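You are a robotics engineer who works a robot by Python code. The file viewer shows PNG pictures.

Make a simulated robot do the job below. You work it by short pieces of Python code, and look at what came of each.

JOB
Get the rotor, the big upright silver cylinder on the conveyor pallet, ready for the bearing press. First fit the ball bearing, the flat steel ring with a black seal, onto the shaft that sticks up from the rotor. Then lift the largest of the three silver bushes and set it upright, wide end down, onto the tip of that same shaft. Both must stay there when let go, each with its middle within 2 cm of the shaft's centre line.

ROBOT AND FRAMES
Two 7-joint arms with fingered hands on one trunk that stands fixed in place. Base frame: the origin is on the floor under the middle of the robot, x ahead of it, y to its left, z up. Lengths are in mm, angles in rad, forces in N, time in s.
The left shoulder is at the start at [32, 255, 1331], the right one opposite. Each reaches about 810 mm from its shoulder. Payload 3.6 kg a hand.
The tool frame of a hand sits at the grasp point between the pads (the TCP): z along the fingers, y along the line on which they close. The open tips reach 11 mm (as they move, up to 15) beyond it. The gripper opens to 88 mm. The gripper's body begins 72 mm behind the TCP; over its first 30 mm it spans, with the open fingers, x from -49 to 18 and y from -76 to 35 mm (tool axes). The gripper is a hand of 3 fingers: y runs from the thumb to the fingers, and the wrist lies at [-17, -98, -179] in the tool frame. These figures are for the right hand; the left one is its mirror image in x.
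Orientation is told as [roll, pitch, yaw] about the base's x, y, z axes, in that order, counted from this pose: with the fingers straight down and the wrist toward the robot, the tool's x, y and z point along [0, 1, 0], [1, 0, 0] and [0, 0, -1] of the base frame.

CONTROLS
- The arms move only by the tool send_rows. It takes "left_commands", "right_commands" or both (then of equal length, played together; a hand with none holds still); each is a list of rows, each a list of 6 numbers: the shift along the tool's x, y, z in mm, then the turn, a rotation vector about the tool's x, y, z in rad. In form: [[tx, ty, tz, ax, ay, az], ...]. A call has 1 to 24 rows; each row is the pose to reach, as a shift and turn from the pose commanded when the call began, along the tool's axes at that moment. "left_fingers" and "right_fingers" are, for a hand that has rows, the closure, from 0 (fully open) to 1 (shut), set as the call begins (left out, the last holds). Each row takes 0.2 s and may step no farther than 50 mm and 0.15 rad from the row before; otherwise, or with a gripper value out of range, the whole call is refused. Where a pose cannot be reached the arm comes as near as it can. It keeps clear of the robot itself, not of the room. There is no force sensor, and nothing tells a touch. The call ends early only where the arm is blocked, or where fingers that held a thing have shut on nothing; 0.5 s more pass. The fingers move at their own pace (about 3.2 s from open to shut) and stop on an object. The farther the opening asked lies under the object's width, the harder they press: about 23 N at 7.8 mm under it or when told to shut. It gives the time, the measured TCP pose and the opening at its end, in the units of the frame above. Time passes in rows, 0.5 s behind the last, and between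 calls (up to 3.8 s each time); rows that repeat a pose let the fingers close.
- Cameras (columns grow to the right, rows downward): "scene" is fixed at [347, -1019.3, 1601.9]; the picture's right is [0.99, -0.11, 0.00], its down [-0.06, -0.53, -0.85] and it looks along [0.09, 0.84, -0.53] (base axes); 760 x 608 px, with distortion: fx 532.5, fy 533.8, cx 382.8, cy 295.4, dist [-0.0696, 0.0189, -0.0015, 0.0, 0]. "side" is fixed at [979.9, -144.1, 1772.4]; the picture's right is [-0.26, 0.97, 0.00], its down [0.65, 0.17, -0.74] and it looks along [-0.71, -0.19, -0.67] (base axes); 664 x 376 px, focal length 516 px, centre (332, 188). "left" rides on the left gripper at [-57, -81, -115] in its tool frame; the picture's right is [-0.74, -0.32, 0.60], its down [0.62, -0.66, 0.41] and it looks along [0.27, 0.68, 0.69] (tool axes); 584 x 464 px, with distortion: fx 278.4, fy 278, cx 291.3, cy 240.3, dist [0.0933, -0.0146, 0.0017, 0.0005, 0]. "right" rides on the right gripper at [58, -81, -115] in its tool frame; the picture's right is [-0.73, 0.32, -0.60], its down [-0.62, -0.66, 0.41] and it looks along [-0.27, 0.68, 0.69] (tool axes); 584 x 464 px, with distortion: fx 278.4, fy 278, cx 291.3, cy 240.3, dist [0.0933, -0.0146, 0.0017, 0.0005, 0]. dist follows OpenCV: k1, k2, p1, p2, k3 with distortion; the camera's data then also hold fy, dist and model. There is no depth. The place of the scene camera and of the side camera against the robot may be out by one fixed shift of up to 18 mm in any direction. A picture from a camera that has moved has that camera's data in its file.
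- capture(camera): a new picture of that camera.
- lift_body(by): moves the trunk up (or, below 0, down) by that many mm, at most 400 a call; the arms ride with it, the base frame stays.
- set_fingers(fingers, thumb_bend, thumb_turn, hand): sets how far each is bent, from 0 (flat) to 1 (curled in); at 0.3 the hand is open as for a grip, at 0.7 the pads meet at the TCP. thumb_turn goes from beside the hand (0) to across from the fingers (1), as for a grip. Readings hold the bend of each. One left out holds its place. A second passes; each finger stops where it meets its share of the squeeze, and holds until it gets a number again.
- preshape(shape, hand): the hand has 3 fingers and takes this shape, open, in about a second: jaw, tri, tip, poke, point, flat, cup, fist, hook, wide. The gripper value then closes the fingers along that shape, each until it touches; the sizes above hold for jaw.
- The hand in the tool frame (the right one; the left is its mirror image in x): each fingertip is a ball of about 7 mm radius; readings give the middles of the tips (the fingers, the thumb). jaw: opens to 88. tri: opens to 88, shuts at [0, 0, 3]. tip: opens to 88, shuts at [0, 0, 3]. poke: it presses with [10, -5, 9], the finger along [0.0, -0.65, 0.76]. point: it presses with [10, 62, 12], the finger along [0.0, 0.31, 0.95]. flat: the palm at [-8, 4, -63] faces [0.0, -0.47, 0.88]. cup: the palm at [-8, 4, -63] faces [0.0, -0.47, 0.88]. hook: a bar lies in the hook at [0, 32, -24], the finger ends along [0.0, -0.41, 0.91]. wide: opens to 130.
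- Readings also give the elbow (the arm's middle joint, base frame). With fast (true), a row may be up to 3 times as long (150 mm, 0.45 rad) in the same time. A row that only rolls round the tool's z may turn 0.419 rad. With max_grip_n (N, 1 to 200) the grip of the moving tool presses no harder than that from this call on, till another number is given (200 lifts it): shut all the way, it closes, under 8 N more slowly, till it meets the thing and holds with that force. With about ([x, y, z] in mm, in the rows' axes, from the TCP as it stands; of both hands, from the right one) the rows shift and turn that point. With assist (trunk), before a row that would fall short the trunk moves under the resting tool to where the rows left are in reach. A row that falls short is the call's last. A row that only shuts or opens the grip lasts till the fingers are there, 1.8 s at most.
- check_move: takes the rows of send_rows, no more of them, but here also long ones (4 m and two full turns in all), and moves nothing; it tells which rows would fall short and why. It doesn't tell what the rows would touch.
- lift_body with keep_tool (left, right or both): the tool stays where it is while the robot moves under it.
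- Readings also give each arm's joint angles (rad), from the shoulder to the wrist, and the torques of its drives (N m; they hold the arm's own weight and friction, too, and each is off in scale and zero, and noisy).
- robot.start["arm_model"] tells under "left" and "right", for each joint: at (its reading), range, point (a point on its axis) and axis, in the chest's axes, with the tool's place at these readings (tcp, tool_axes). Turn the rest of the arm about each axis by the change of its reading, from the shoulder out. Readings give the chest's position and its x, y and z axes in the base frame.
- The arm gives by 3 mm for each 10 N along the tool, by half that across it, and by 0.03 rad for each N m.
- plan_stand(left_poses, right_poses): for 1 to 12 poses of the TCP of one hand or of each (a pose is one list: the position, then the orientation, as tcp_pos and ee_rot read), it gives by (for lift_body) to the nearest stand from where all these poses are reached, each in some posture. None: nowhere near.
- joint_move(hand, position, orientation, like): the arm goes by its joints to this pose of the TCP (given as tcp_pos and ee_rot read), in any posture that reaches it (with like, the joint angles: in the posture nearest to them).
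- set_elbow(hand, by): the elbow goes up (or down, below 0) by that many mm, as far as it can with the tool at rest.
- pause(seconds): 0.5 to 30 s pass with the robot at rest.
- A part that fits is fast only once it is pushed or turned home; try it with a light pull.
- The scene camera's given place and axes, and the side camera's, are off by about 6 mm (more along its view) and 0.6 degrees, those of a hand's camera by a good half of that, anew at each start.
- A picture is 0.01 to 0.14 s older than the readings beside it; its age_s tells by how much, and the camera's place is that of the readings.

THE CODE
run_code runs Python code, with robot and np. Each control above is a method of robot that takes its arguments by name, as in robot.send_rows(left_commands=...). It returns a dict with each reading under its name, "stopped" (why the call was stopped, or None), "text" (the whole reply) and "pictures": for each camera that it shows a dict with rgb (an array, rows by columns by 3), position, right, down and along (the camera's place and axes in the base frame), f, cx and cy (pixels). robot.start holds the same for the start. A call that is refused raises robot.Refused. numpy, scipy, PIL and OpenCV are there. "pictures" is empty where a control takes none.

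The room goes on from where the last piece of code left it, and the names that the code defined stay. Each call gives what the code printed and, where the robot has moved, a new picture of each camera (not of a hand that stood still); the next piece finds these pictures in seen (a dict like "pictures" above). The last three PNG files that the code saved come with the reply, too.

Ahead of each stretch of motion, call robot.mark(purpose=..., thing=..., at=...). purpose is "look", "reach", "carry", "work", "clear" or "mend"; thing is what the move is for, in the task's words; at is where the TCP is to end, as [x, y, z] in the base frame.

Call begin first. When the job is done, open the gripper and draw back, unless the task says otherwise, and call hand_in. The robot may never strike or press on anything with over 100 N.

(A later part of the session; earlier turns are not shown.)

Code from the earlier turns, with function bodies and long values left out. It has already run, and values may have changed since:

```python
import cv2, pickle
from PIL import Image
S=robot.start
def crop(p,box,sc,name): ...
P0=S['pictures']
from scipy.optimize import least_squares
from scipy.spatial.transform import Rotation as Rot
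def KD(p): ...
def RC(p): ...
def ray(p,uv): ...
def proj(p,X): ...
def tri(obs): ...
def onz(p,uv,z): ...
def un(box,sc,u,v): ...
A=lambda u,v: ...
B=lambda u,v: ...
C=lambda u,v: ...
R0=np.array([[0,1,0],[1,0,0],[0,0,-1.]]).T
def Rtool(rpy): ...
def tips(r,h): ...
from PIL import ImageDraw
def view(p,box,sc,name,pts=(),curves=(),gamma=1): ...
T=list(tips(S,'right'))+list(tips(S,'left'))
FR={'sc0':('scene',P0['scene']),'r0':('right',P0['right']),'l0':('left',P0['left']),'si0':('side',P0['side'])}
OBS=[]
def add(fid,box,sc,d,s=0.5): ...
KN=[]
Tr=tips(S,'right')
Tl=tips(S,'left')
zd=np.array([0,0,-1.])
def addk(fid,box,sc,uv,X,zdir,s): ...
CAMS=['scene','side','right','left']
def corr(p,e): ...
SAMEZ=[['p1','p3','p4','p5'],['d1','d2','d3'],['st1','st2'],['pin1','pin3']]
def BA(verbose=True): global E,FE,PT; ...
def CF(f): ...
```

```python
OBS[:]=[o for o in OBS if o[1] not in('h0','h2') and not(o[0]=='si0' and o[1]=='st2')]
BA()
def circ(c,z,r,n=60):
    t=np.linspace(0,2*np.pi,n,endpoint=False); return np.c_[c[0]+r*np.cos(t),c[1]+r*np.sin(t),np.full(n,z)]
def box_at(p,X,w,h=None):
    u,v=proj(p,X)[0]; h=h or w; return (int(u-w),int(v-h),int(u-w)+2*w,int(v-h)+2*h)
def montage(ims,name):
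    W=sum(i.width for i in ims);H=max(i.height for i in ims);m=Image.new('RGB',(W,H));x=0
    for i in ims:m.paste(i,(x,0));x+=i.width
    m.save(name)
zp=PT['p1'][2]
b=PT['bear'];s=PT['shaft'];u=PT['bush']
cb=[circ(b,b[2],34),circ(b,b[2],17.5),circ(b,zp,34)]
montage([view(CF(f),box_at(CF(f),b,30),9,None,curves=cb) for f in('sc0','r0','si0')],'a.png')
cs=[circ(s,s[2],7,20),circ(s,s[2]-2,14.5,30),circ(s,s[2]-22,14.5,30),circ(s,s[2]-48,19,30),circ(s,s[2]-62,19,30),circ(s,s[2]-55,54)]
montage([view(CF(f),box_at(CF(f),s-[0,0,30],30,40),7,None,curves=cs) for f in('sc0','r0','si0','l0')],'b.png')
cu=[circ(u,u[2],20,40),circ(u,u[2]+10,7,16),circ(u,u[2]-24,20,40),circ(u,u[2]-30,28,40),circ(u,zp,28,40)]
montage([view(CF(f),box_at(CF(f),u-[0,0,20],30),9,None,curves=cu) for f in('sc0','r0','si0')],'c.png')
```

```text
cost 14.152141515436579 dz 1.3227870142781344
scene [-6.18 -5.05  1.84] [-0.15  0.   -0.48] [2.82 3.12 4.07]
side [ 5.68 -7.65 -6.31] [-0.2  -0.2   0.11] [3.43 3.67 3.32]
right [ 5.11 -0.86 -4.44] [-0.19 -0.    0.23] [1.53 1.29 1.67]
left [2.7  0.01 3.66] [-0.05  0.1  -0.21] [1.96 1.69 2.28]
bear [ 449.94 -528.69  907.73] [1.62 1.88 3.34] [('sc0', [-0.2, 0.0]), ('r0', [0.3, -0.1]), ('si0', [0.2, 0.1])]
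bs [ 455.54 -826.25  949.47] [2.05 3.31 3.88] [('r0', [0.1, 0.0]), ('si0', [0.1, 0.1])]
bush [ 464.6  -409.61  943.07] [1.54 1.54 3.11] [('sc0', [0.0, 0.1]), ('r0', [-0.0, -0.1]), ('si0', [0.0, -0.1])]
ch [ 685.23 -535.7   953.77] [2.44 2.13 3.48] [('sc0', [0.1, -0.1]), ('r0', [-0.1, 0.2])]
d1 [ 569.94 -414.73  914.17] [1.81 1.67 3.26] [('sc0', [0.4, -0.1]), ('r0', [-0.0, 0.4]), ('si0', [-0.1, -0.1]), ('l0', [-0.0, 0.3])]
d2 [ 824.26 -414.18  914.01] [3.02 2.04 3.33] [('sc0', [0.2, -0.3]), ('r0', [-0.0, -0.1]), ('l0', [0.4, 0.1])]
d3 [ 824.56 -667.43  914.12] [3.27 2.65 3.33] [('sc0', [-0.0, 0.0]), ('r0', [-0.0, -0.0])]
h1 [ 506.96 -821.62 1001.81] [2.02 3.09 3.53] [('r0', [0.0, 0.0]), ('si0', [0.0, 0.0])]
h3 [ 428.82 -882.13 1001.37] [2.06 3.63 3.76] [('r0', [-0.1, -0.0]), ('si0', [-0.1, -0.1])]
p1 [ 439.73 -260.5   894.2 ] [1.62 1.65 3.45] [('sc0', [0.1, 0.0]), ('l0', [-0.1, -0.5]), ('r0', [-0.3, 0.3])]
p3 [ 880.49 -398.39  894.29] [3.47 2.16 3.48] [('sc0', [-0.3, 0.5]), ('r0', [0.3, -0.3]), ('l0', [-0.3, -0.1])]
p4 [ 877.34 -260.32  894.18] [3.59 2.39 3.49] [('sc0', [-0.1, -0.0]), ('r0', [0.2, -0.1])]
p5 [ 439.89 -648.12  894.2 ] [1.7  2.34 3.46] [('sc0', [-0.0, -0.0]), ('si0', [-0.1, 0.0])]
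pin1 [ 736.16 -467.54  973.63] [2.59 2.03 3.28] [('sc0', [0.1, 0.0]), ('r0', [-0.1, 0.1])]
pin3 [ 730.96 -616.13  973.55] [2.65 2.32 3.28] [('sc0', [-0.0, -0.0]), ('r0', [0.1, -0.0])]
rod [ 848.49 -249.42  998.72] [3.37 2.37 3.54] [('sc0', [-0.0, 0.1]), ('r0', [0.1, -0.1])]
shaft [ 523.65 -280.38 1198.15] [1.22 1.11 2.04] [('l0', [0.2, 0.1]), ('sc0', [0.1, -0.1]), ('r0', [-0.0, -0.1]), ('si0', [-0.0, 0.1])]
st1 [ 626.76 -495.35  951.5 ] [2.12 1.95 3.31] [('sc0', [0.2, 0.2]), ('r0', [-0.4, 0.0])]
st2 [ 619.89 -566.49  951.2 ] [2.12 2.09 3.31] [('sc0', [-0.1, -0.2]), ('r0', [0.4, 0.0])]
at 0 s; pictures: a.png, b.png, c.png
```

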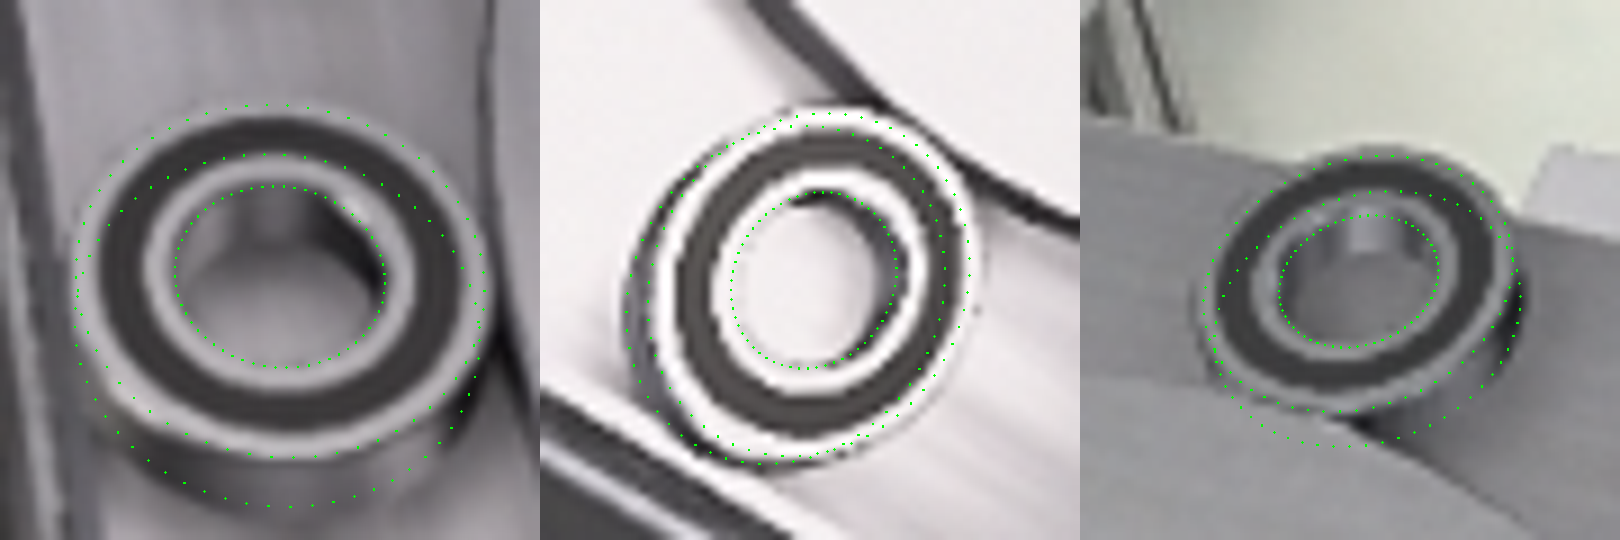

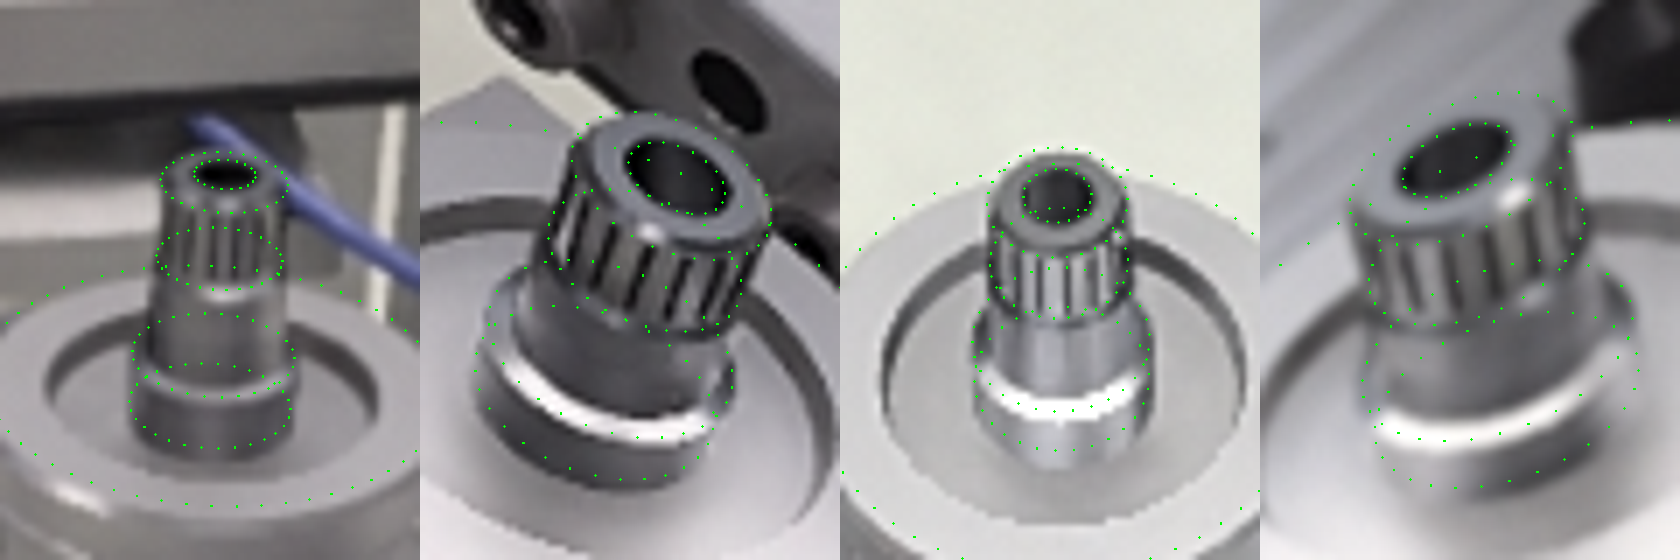

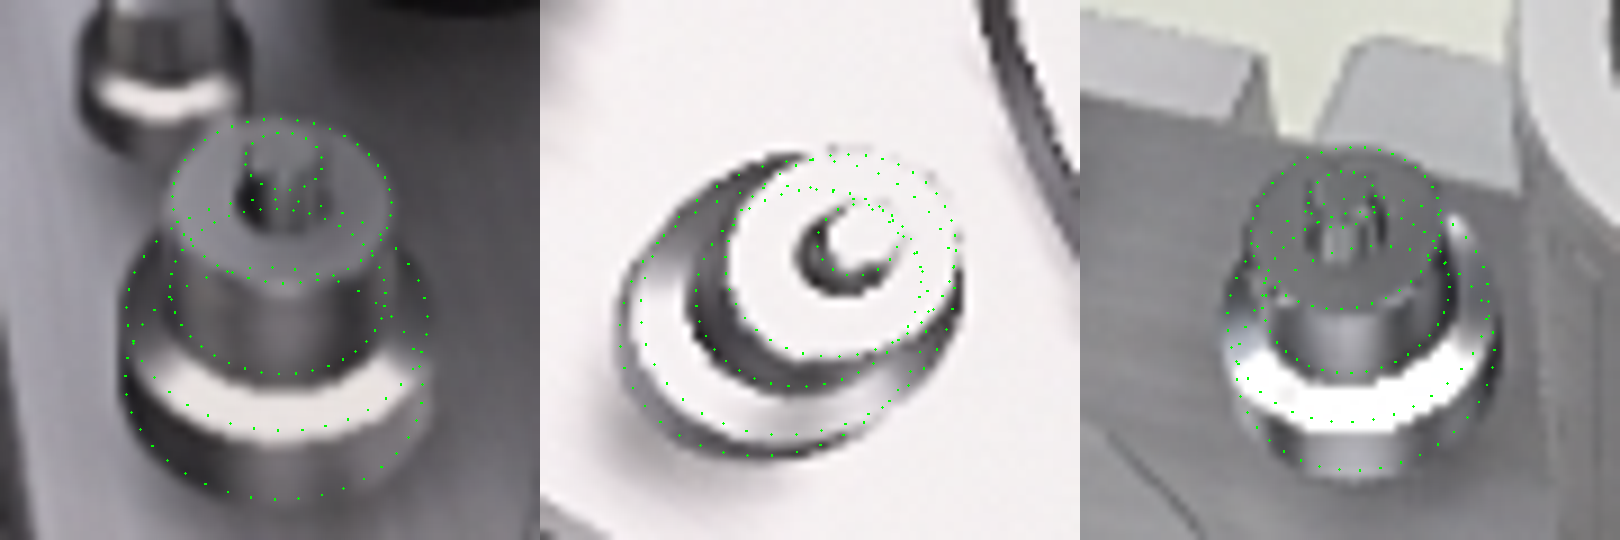

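```python
ed=[onz(CF('sc0'),un((370,320),3,*uv),912) for uv in [(228,520),(240,440),(290,358),(400,288),(540,260),(700,287),(1030,535),(1097,700),(1070,850),(262,668),(330,772)]]
ed=np.array(ed); s_=least_squares(lambda x:np.hypot(ed[:,0]-x[0],ed[:,1]-x[1])-x[2],[697,-541,210]);print(s_.x,s_.fun)
DISC=s_.x
print('pallet edge',[onz(CF('sc0'),un((370,320),3,*uv),891) for uv in [(30,225),(128,860)]])
print('third bush',onz(CF('si0'),un((0,220),4,472,283),900))
CMD={'p':np.array(S['right_tcp_pos'],float),'R':Rtool([0,0,0])}
def rows_from(poses,c=None):
    c=c or CMD
    return [list(map(float,np.r_[c['R'].T@(p-c['p']),Rot.from_matrix(c['R'].T@R).as_rotvec()])) for p,R in poses]
from scipy.special import comb
def path(ctrl,R1,n,c=None,rs=(0,1)):
    c=c or CMD
    P=np.array([c['p']]+[np.array(q,float) for q in ctrl]);k=len(P)-1
    t=np.linspace(0,1,400);Bz=sum(comb(k,i)*((1-t)**(k-i)*t**i)[:,None]*P[i] for i in range(k+1))
    L=np.r_[0,np.cumsum(np.linalg.norm(np.diff(Bz,axis=0),axis=1)+1e-9)];L/=L[-1]
    rv=Rot.from_matrix(c['R'].T@R1).as_rotvec();out=[]
    for i in range(1,n+1):
        s=.5-.5*np.cos(np.pi*i/n); sr=np.clip((s-rs[0])/(rs[1]-rs[0]),0,1)
        out.append((np.array([np.interp(s,L,Bz[:,j]) for j in range(3)]),c['R']@Rot.from_rotvec(rv*sr).as_matrix()))
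    return out
LOG=[]
def go(poses,**kw):
    r=robot.send_rows(right_commands=rows_from(poses),**kw)
    CMD['p'],CMD['R']=poses[-1][0].copy(),poses[-1][1].copy()
    LOG.append((dict(CMD),r))
    print('stopped',r['stopped'],'cmd',CMD['p'])
    for k in r:
        if k.startswith('right_') or k in('t','chest position'):print(' ',k,r[k])
    return r
for yaw in(-70,-80,-90):
    R1=Rtool([0,0,np.radians(yaw)])
    f=np.array([450,-528.7,905])+R1@[10,51,3]
    print(yaw,'finger to plate',np.hypot(*(f[:2]-DISC[:2]))-DISC[2])
    ps=path([[440,-529,1200],[450,-528.7,905]],R1,18,rs=(0,.85))
    print(robot.check_move(right_commands=rows_from(ps))['text'])
```

```text
[ 696.72 -541.28  210.44] [-0.41  0.78  0.58 -0.81  2.15 -0.63 -3.42  1.23  2.22 -0.64 -1.06]
pallet edge [array([ 415.6 , -237.08,  891.  ]), array([ 415.48, -652.63,  891.  ])]
third bush [ 458.19 -736.34  900.  ]
-70 finger to plate 11.743727651691216
every row is in reach
right fingertips at the last pose, as now bent (base frame): [[476.0, -571.0, 904.0], [457.0, -578.0, 904.0], [432.0, -479.0, 906.0]]
-80 finger to plate 20.384332531619293
every row is in reach
right fingertips at the last pose, as now bent (base frame): [[468.0, -575.0, 904.0], [448.0, -579.0, 904.0], [440.0, -477.0, 906.0]]
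-90 finger to plate 29.37582249874123
every row is in reach
right fingertips at the last pose, as now bent (base frame): [[459.0, -578.0, 904.0], [439.0, -578.0, 904.0], [449.0, -476.0, 906.0]]
at 0 s; pictures: scene, side
```

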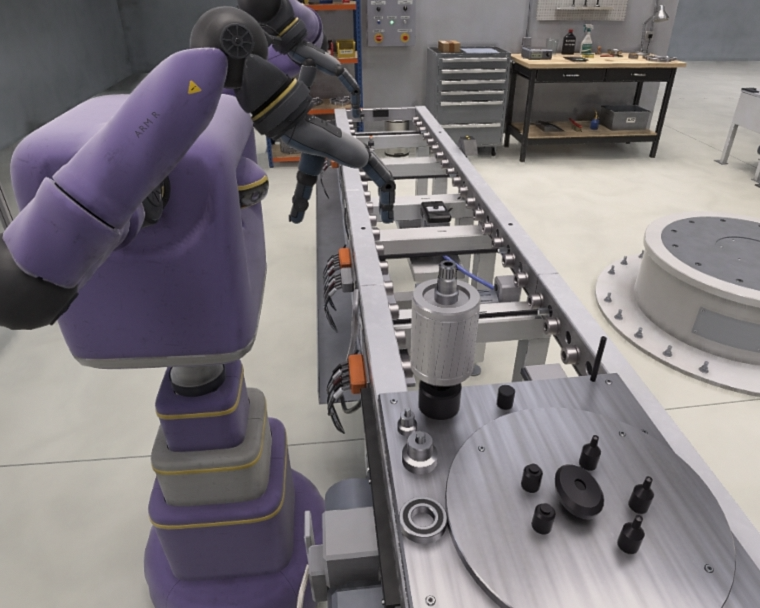

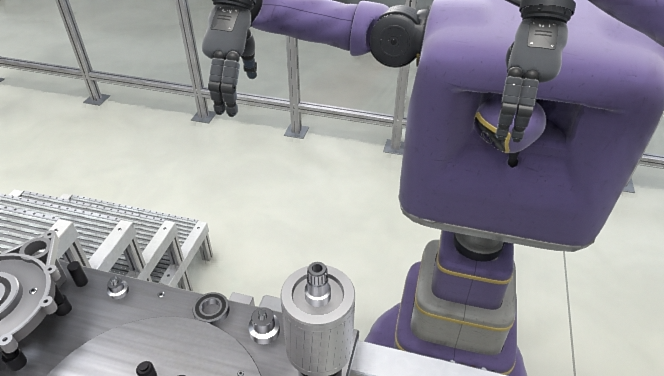

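```python
RB=Rtool([0,0,np.radians(-82)])
robot.mark(purpose='reach',thing='ball bearing',at=[450,-528.7,905])
r=go(path([[445,-529,1200],[450,-528.7,955]],RB,20,rs=(0,.9)))
print(r['pictures'].keys())
```

```text
stopped None cmd [ 450.  -528.7  955. ]
  t 5.4
  right_tcp_pos [449.4, -527.6, 956.8]
  right_ee_rot [-0.006, -0.002, -1.429]
  right_opening 87.8
  right_shape jaw
  right_bend [0.3, 0.3, 0.97]
  right_fingertips [[10.0, 51.4, 2.8], [-10.2, 50.4, 3.9], [-0.1, -52.1, 1.0]]
  right_joint angles [0.422, 0.901, -0.475, 1.574, 0.316, -1.672, 1.684]
  right_joint torques [8.36, 9.42, 5.45, 3.3, -0.44, -0.08, 0.03]
  right_elbow [134.1, -490.9, 1150.8]
  chest position [15.3, -1.7, 1330.4]
dict_keys([])
at 5 s; pictures: scene, right, side
```

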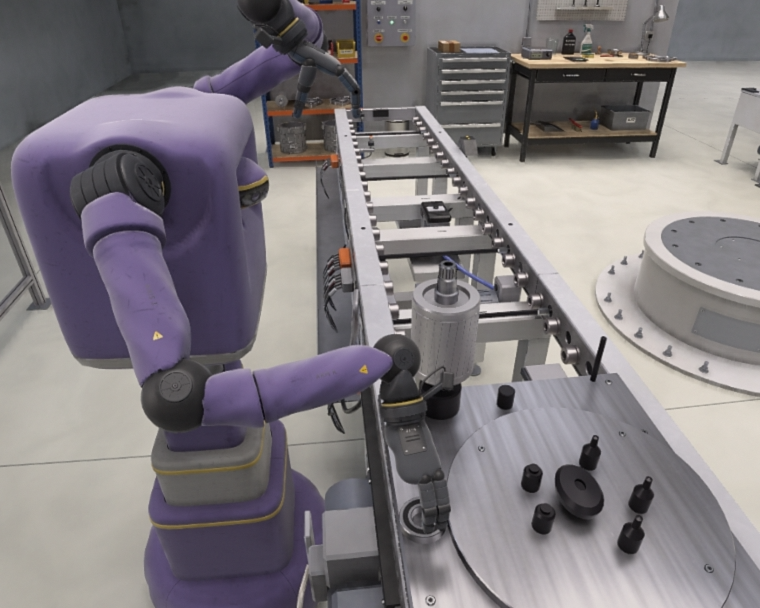

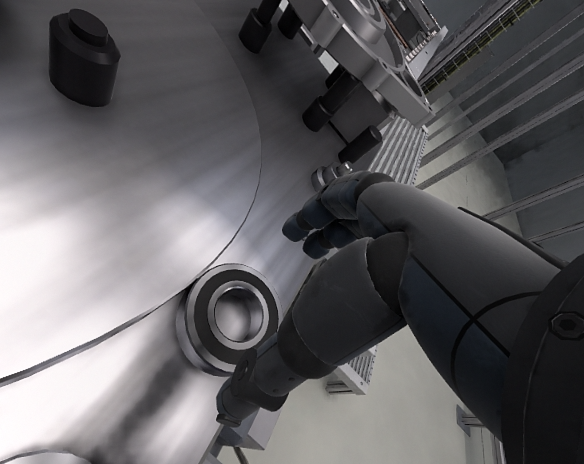

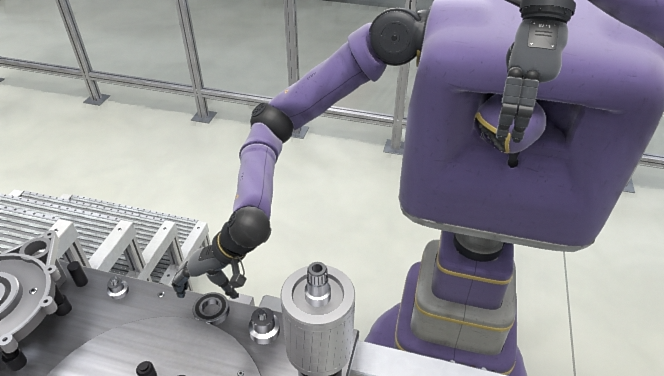

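```python
P1=dict(seen); r1=r
FR['r1']=('right',P1['right']);FR['sc1']=('scene',P1['scene']);FR['si1']=('side',P1['side'])
print({k:v for k,v in P1['right'].items() if k!='rgb'})
T1=tips(r1,'right')
cb=[circ(b,b[2],36),circ(b,b[2],18),circ(b,891,36)]
view(CF('r1'),(160,240,300,390),7,'a.png',[b],cb)
view(CF('r1'),(20,0,460,260),3,'b.png',[PT[k] for k in('st2','bs','h1','h3','p5')],gamma=.6)
montage([view(CF(f),box_at(CF(f),r1['right_tcp_pos'],50),8,None,T1,gamma=.6) for f in('sc1','si1')],'c.png')
```

```text
{'position': array([ 495.7, -438.6, 1070.5]), 'right': array([-0.68, -0.42,  0.6 ]), 'down': array([-0.71,  0.57, -0.41]), 'along': array([-0.17, -0.71, -0.68]), 'f': 278.4, 'cx': 291.3, 'cy': 240.3, 'fy': 278.0, 'dist': array([ 0.09, -0.01,  0.  ,  0.  ,  0.  ]), 'model': 'radial', 'age_s': 0.028}
at 5 s; pictures: a.png, b.png, c.png
```

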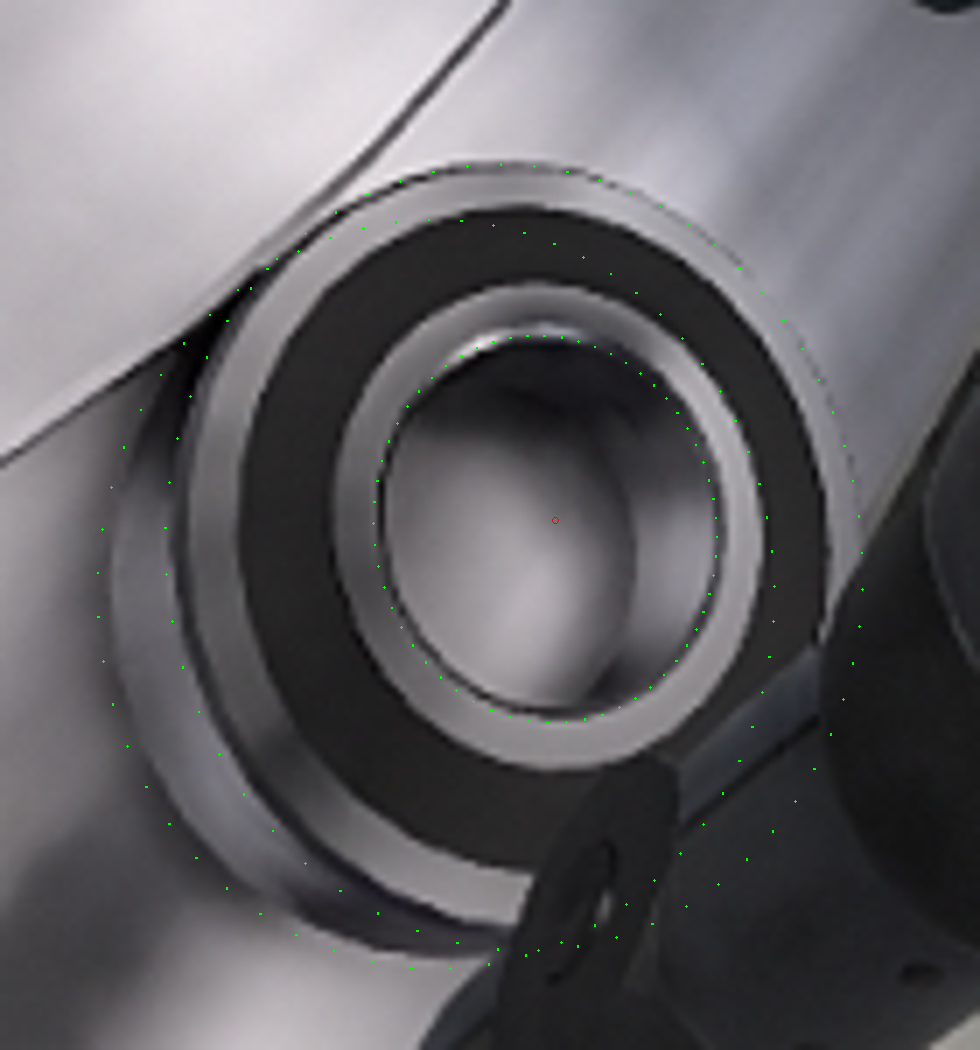

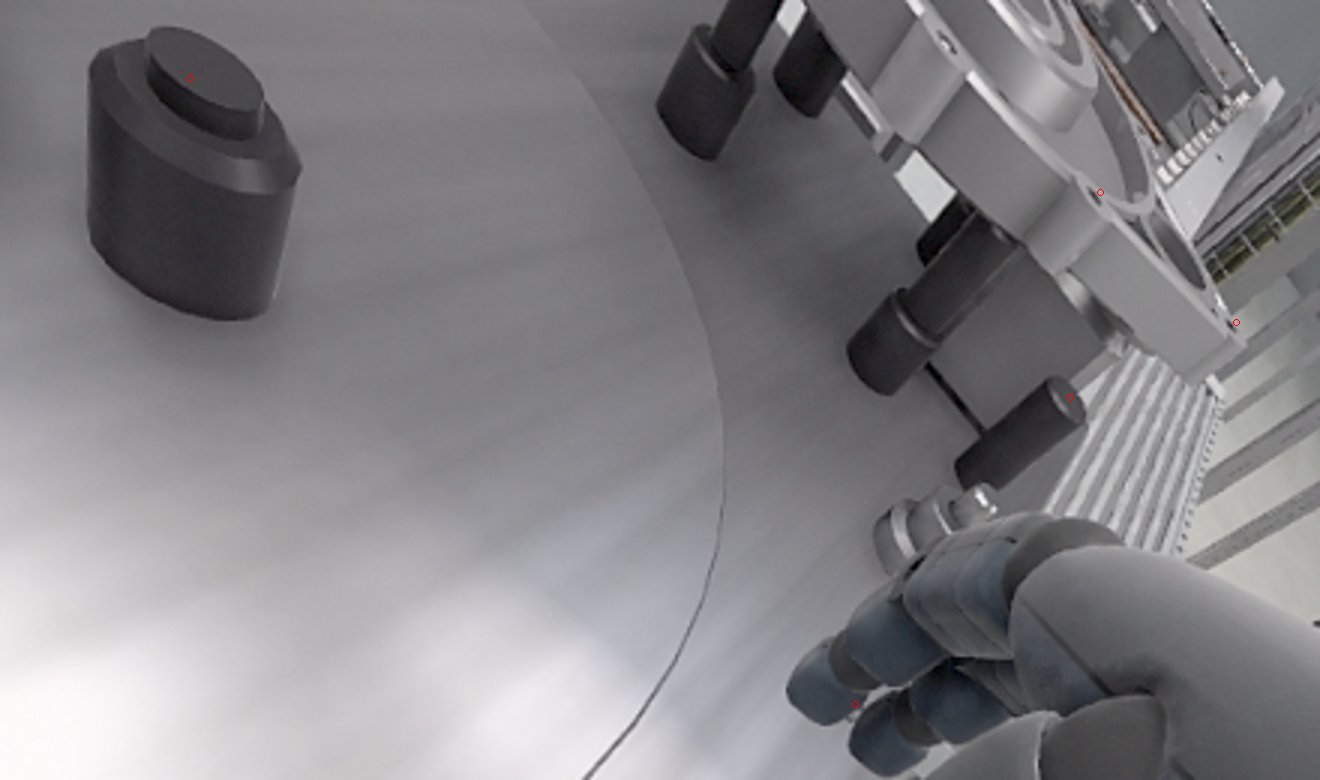

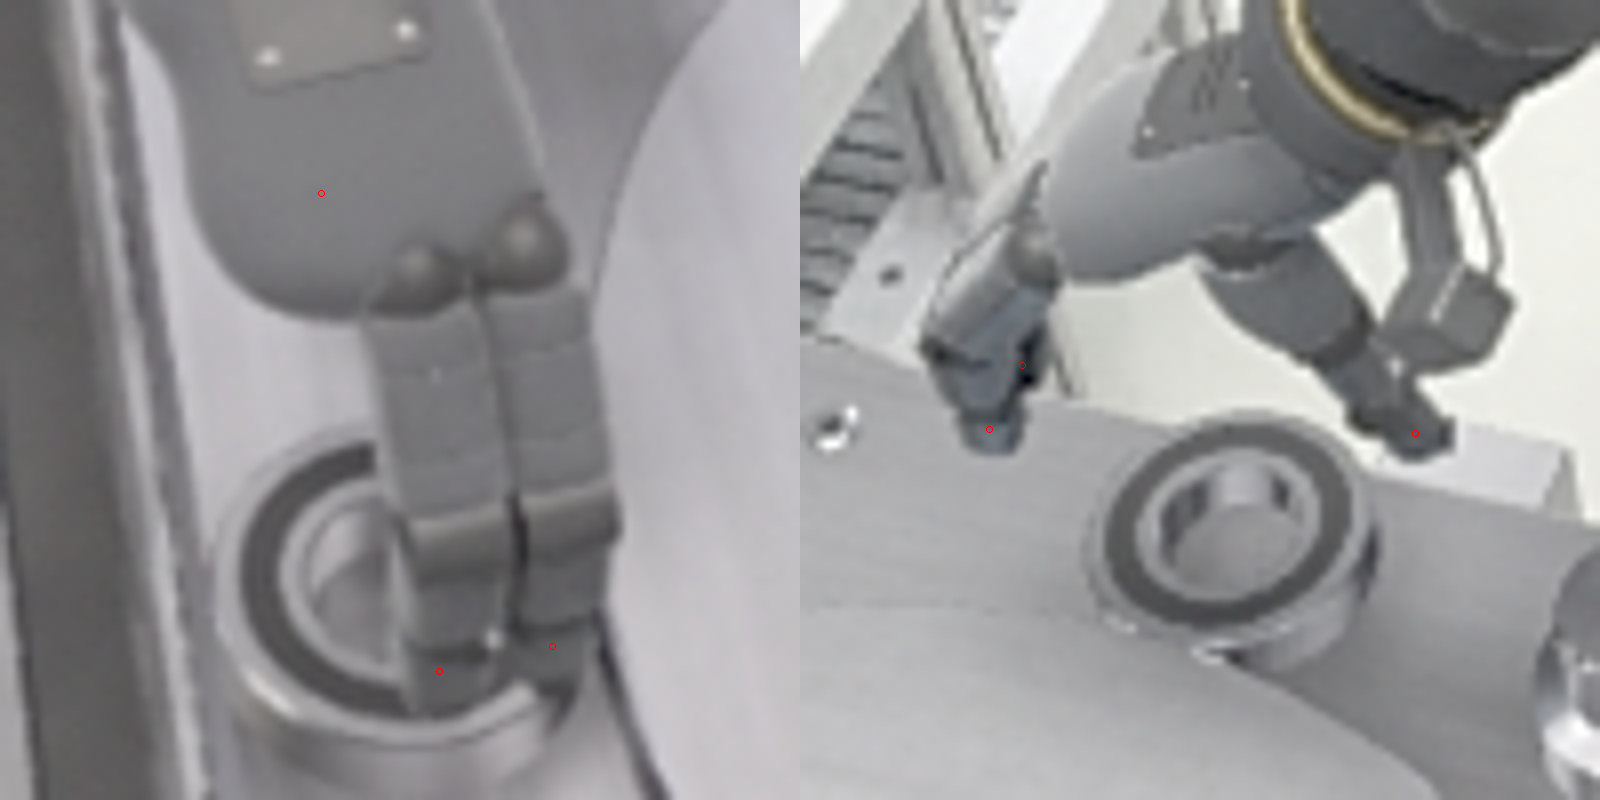

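```python
from scipy.ndimage import map_coordinates, gaussian_filter1d
def circ3(c,n,r,t):
    n=np.array(n,float);n/=np.linalg.norm(n);a=np.cross([0,1,0],n);a/=np.linalg.norm(a);b_=np.cross(n,a)
    return np.array(c)+r*(np.cos(t)[:,None]*a+np.sin(t)[:,None]*b_)
def edges(p,c,n,r,sign,w=2.5,N=90,thr=5,ok=None):
    g=p['rgb'].astype(float).mean(2);t=np.linspace(0,2*np.pi,N,endpoint=False)
    u0=proj(p,circ3(c,n,r,t));u1=proj(p,circ3(c,n,r+.5,t));ut=proj(p,circ3(c,n,r,t+.01))-u0
    nn=np.c_[ut[:,1],-ut[:,0]];nn/=np.linalg.norm(nn,axis=1)[:,None];nn*=np.sign(((u1-u0)*nn).sum(1))[:,None]
    ss=np.arange(-w-1,w+1.01,.1);out=[]
    for a,d in zip(u0,nn):
        if ok and not ok(a):continue
        q=a+ss[:,None]*d;v=map_coordinates(g,[q[:,1],q[:,0]],order=1);dv=sign*gaussian_filter1d(v,5,order=1)*10
        i=np.argmax(dv[10:-10])+10
        if dv[i]>thr and 10<i<len(ss)-11: out.append(q[i])
    return np.array(out).reshape(-1,2)
def radres(p,uvs,c,n,r):
    n=np.array(n,float);n/=np.linalg.norm(n);K,D=KD(p)
    m=cv2.undistortPointsIter(uvs.reshape(-1,1,2),K,D,None,None,(3,30,1e-9))[:,0]
    d=np.c_[m,np.ones(len(m))]@RC(p);o=np.array(p['position'])
    X=o+d*(((c-o)@n)/(d@n))[:,None]; return np.linalg.norm(X-c,axis=1)-r
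p=CF('r1');up=[0,0,1]
e1=edges(p,b,up,22.5,-1);e2=edges(p,b,up,31,1)
s_=least_squares(lambda x:np.r_[radres(p,e1,np.r_[x[:2],b[2]],up,x[2]),radres(p,e2,np.r_[x[:2],b[2]],up,x[3])],[*b[:2],22.5,31],loss='soft_l1',f_scale=.2);print(s_.x,np.std(s_.fun),len(e1),len(e2))
OBS.append(('r1','bear',proj(p,np.r_[s_.x[:2],b[2]])[0],.5))
add('r1',(20,0),3,dict(st2=(207,68),bs=(1066,401),h1=(1096,194),h3=(1231,325)),.7)
z1=Rtool(r1['right_ee_rot'])[:,2]
bx=box_at(CF('si1'),r1['right_tcp_pos'],50);addk('si1',bx,8,(992-800,427),T1[0],z1,1);addk('si1',bx,8,(1417-800,433),T1[2],z1,1)
bx=box_at(CF('sc1'),r1['right_tcp_pos'],50);addk('sc1',bx,8,(441,682),T1[1],z1,1.5);addk('sc1',bx,8,(549,660),T1[0],z1,1.5)
BA()
```

```text
[ 449.84 -529.81   22.58   30.93] 0.17700278601043104 90 81
cost 17.505768590405772 dz 1.0876596035793582
scene [-7.27 -5.7   2.39] [-0.14 -0.09 -0.43] [2.72 2.98 2.11]
side [ 7.05 -7.34 -6.39] [-0.23 -0.09  0.2 ] [3.14 3.26 2.79]
right [ 4.39 -0.39 -5.23] [-0.25 -0.13  0.16] [1.35 1.11 1.4 ]
left [2.71 0.15 3.99] [-0.11  0.12 -0.17] [1.86 1.64 2.27]
bear [ 450.26 -528.57  908.57] [0.81 0.83 2.09] [('sc0', [-0.3, 0.1]), ('r0', [0.4, -0.2]), ('si0', [0.2, -0.1]), ('r1', [-0.1, -0.0])]
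bs [ 455.73 -827.77  947.55] [1.26 1.7  2.31] [('r0', [-0.1, 0.2]), ('si0', [0.1, 0.2]), ('r1', [0.1, -0.3])]
bush [ 464.98 -409.49  943.77] [0.91 0.89 2.15] [('sc0', [-0.0, 0.2]), ('r0', [-0.0, -0.2]), ('si0', [0.0, -0.1])]
ch [ 685.27 -535.81  955.06] [1.43 1.39 2.55] [('sc0', [0.1, -0.1]), ('r0', [-0.1, 0.1])]
d1 [ 570.34 -414.57  915.14] [0.99 0.97 2.17] [('sc0', [0.3, -0.2]), ('r0', [-0.1, 0.3]), ('si0', [-0.2, -0.1]), ('l0', [-0.0, 0.3])]
d2 [ 824.66 -414.27  915.06] [1.68 1.45 2.24] [('sc0', [0.2, -0.3]), ('r0', [-0.2, -0.1]), ('l0', [0.4, 0.1])]
d3 [ 824.71 -667.38  915.2 ] [1.73 1.54 2.25] [('sc0', [0.0, 0.1]), ('r0', [-0.2, -0.1])]
h1 [ 507.61 -822.7  1000.9 ] [1.25 1.54 2.15] [('r0', [-0.0, -0.1]), ('si0', [-0.1, 0.1]), ('r1', [0.2, 0.2])]
h3 [ 429.01 -883.82  999.97] [1.35 1.75 2.25] [('r0', [-0.2, 0.0]), ('si0', [-0.1, -0.1]), ('r1', [0.0, -0.0])]
p1 [ 440.28 -260.54  895.12] [1.13 1.04 2.29] [('sc0', [-0.0, -0.0]), ('l0', [-0.1, -0.5]), ('r0', [-0.3, 0.3])]
p3 [ 881.01 -398.51  895.27] [1.96 1.59 2.31] [('sc0', [-0.3, 0.6]), ('r0', [0.1, -0.3]), ('l0', [-0.3, -0.1])]
p4 [ 878.05 -260.48  895.16] [2.21 1.85 2.33] [('sc0', [-0.0, 0.0]), ('r0', [0.0, -0.1])]
p5 [ 440.39 -647.87  895.1 ] [0.99 1.1  2.27] [('sc0', [0.1, -0.0]), ('si0', [0.1, -0.2])]
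pin1 [ 736.18 -467.77  975.  ] [1.5  1.44 2.35] [('sc0', [0.1, 0.0]), ('r0', [-0.1, 0.1])]
pin3 [ 730.83 -616.22  974.93] [1.47 1.36 2.35] [('sc0', [-0.0, -0.0]), ('r0', [0.1, -0.0])]
rod [ 848.72 -249.82 1000.07] [2.32 2.02 2.77] [('sc0', [-0.0, 0.0]), ('r0', [0.0, -0.0])]
shaft [ 523.78 -280.21 1198.58] [0.88 0.83 1.8 ] [('l0', [0.2, 0.1]), ('sc0', [0.0, -0.1]), ('r0', [0.0, -0.2]), ('si0', [-0.1, 0.1])]
st1 [ 626.36 -495.98  953.96] [1.17 1.18 2.06] [('sc0', [0.1, -0.0]), ('r0', [-0.0, 0.1])]
st2 [ 619.31 -567.61  953.97] [0.99 1.   1.98] [('sc0', [-0.1, -0.2]), ('r0', [1.0, 0.3]), ('r1', [-0.2, 0.2])]
at 5 s; pictures: none, as the robot has not moved
```

```python
robot.mark(purpose='reach',thing='ball bearing',at=[450.3,-528.6,906.5])
r2=go(path([[450.7,-529.2,904.8]],RB,6))
```

```text
stopped None cmd [ 450.7 -529.2  904.8]
  t 7.0
  right_tcp_pos [450.5, -527.6, 907.7]
  right_ee_rot [-0.006, -0.002, -1.429]
  right_opening 87.8
  right_shape jaw
  right_bend [0.3, 0.3, 0.97]
  right_fingertips [[10.0, 51.4, 2.8], [-10.2, 50.4, 3.9], [-0.1, -52.1, 1.0]]
  right_joint angles [0.401, 0.829, -0.508, 1.445, 0.25, -1.553, 1.705]
  right_joint torques [8.47, 8.45, 5.02, 3.19, -0.59, 0.06, -0.01]
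  right_elbow [138.0, -472.5, 1132.2]
  chest position [15.2, -1.7, 1330.4]
at 7 s; pictures: scene, right, side
```

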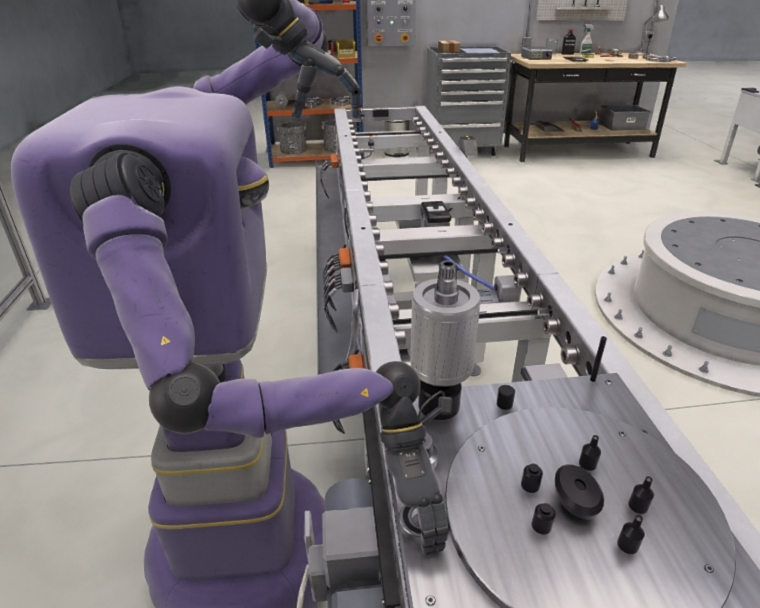

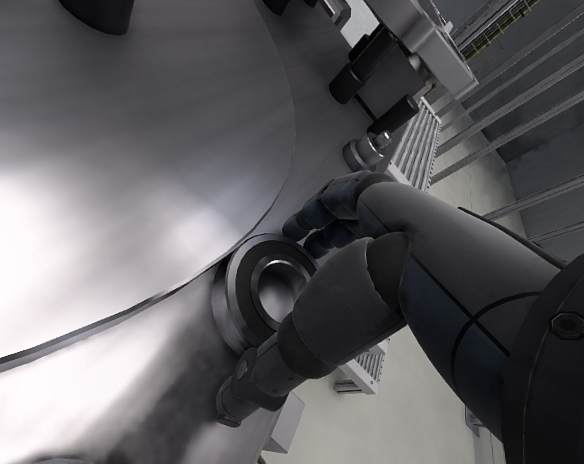

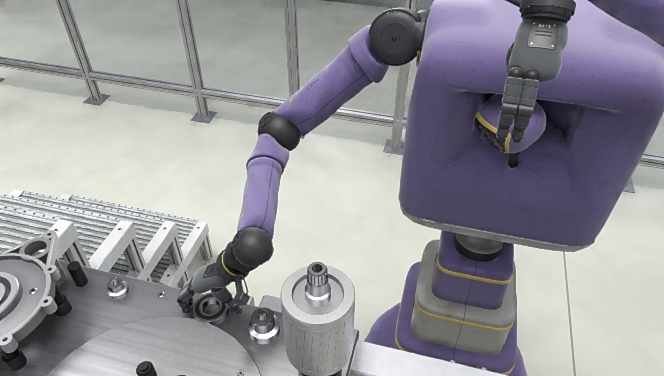

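```python
def reg(i):
    for k,c in(('r','right'),('sc','scene'),('si','side')): FR[k+str(i)]=(c,seen[c])
reg(2);b=PT['bear']
T2=tips(r2,'right');print(T2)
cb=[circ(b,b[2],36),circ(b,b[2],22.5),circ(b,b[2],31),circ(b,891.5,36)]
view(CF('r2'),(190,190,360,440),5,'a.png',T2,cb,gamma=.55)
montage([view(CF(f),box_at(CF(f),r2['right_tcp_pos'],40),10,None,T2,gamma=.6) for f in('sc2','si2')],'c.png')
```

```text
[[ 467.65 -577.08  904.94]
 [ 447.5  -578.95  903.96]
 [ 443.03 -476.04  906.6 ]]
at 7 s; pictures: a.png, c.png
```

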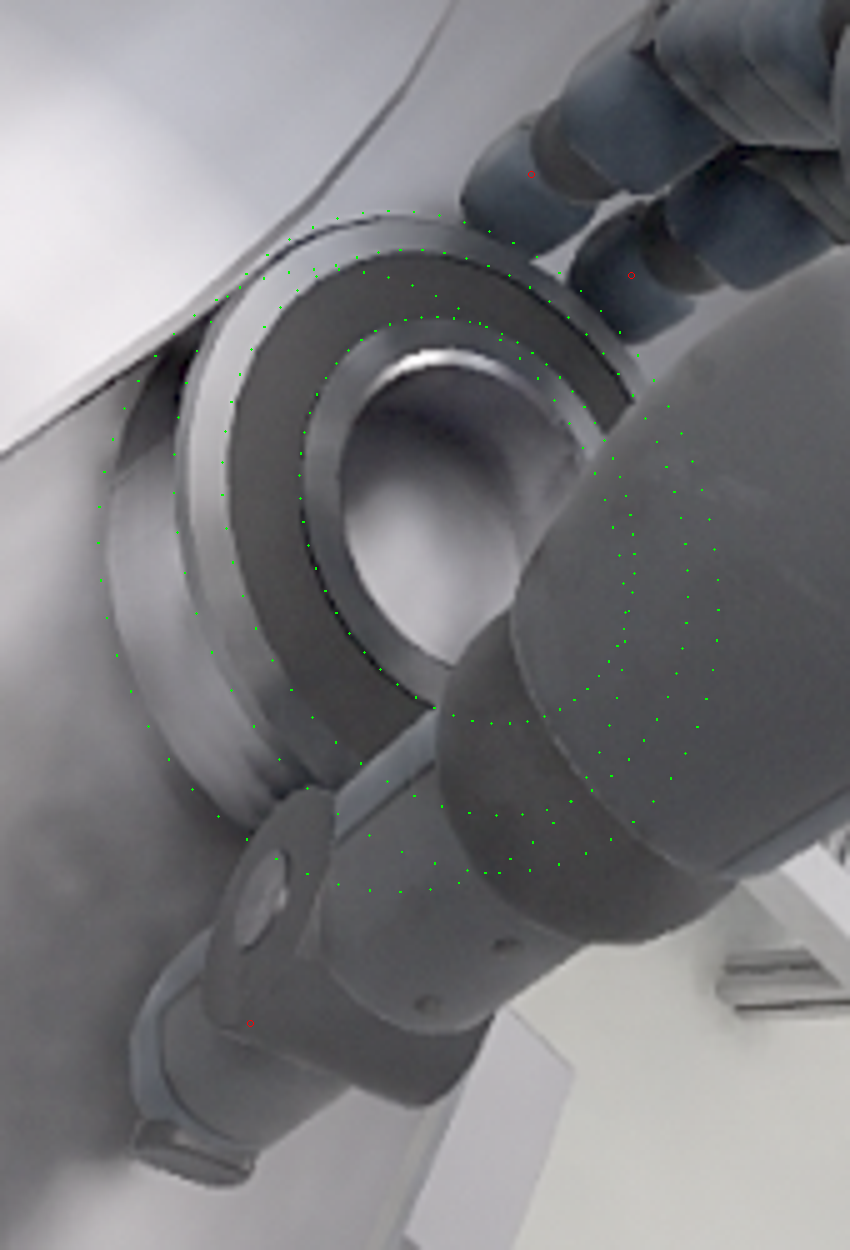

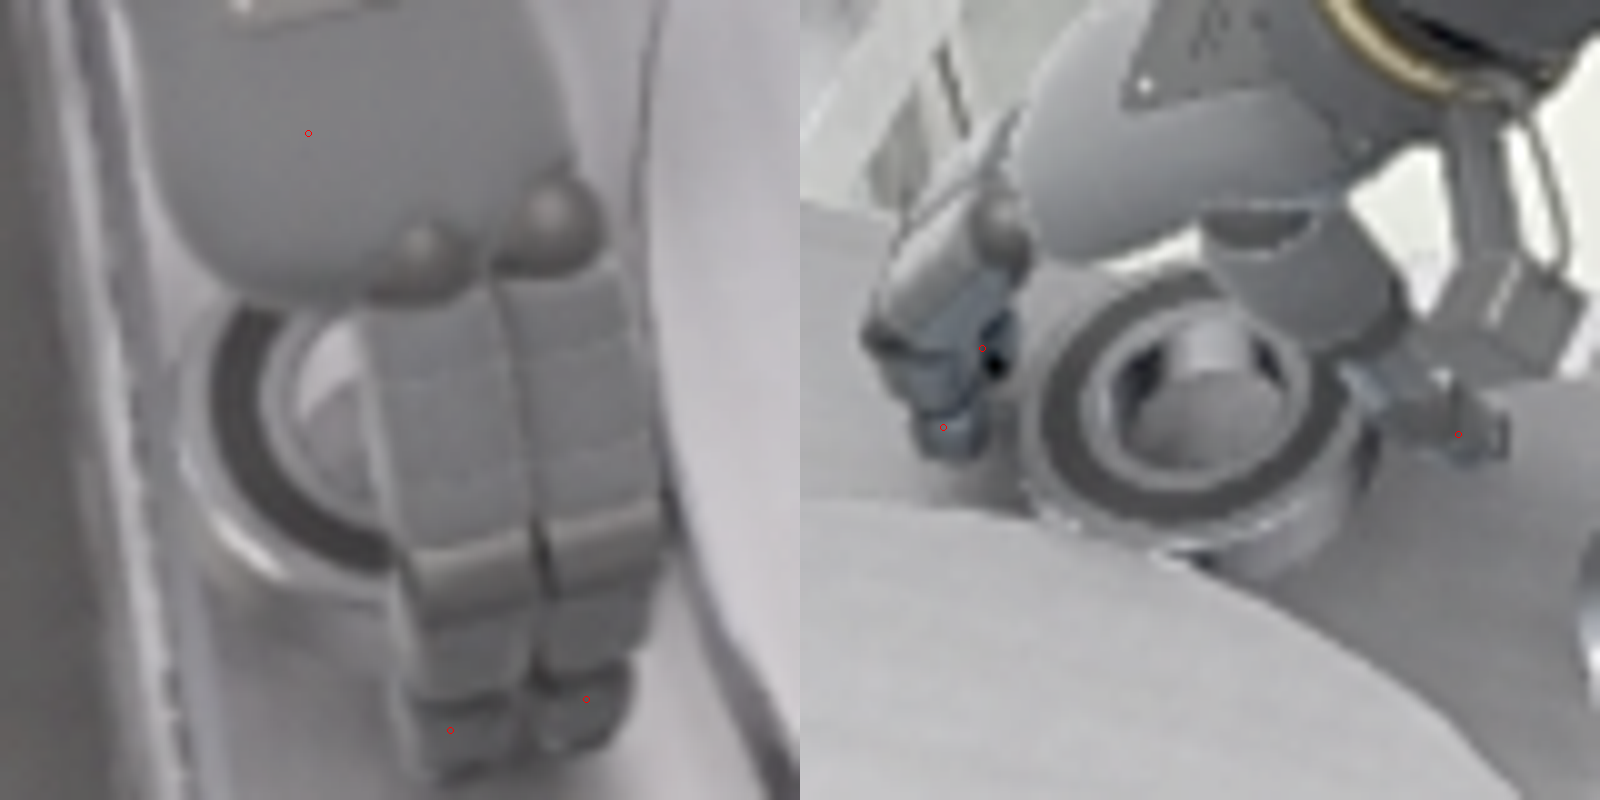

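```python
robot.mark(purpose='reach',thing='ball bearing',at=[450.4,-528.2,905.3])
q=CMD['p']+[0,-.6,-2.3]
r3=go([(q,RB)]*7,right_fingers=1.0)
reg(3);print(tips(r3,'right'))
view(CF('r3'),(190,190,360,440),5,'a.png',tips(r3,'right'),cb,gamma=.55)
montage([view(CF(f),box_at(CF(f),r3['right_tcp_pos'],40),10,None,tips(r3,'right'),gamma=.6) for f in('sc3','si3')],'c.png')
```

```text
stopped None cmd [ 450.7 -529.8  902.5]
  t 8.6
  right_tcp_pos [449.7, -530.0, 903.4]
  right_ee_rot [-0.006, -0.002, -1.429]
  right_opening 64.6
  right_shape jaw
  right_bend [0.4, 0.42, 0.99]
  right_fingertips [[9.9, 39.5, 3.0], [-9.1, 39.7, 2.8], [0.5, -39.0, 3.2]]
  right_joint angles [0.401, 0.827, -0.508, 1.436, 0.248, -1.546, 1.703]
  right_joint torques [8.24, 9.25, 5.1, 3.29, -0.52, 0.06, 0.08]
  right_elbow [136.7, -476.4, 1130.7]
  chest position [15.4, -1.9, 1330.4]
[[ 465.07 -567.71  900.42]
 [ 446.29 -570.6   900.73]
 [ 444.67 -491.33  900.12]]
at 9 s; pictures: scene, right, side, a.png, c.png
```

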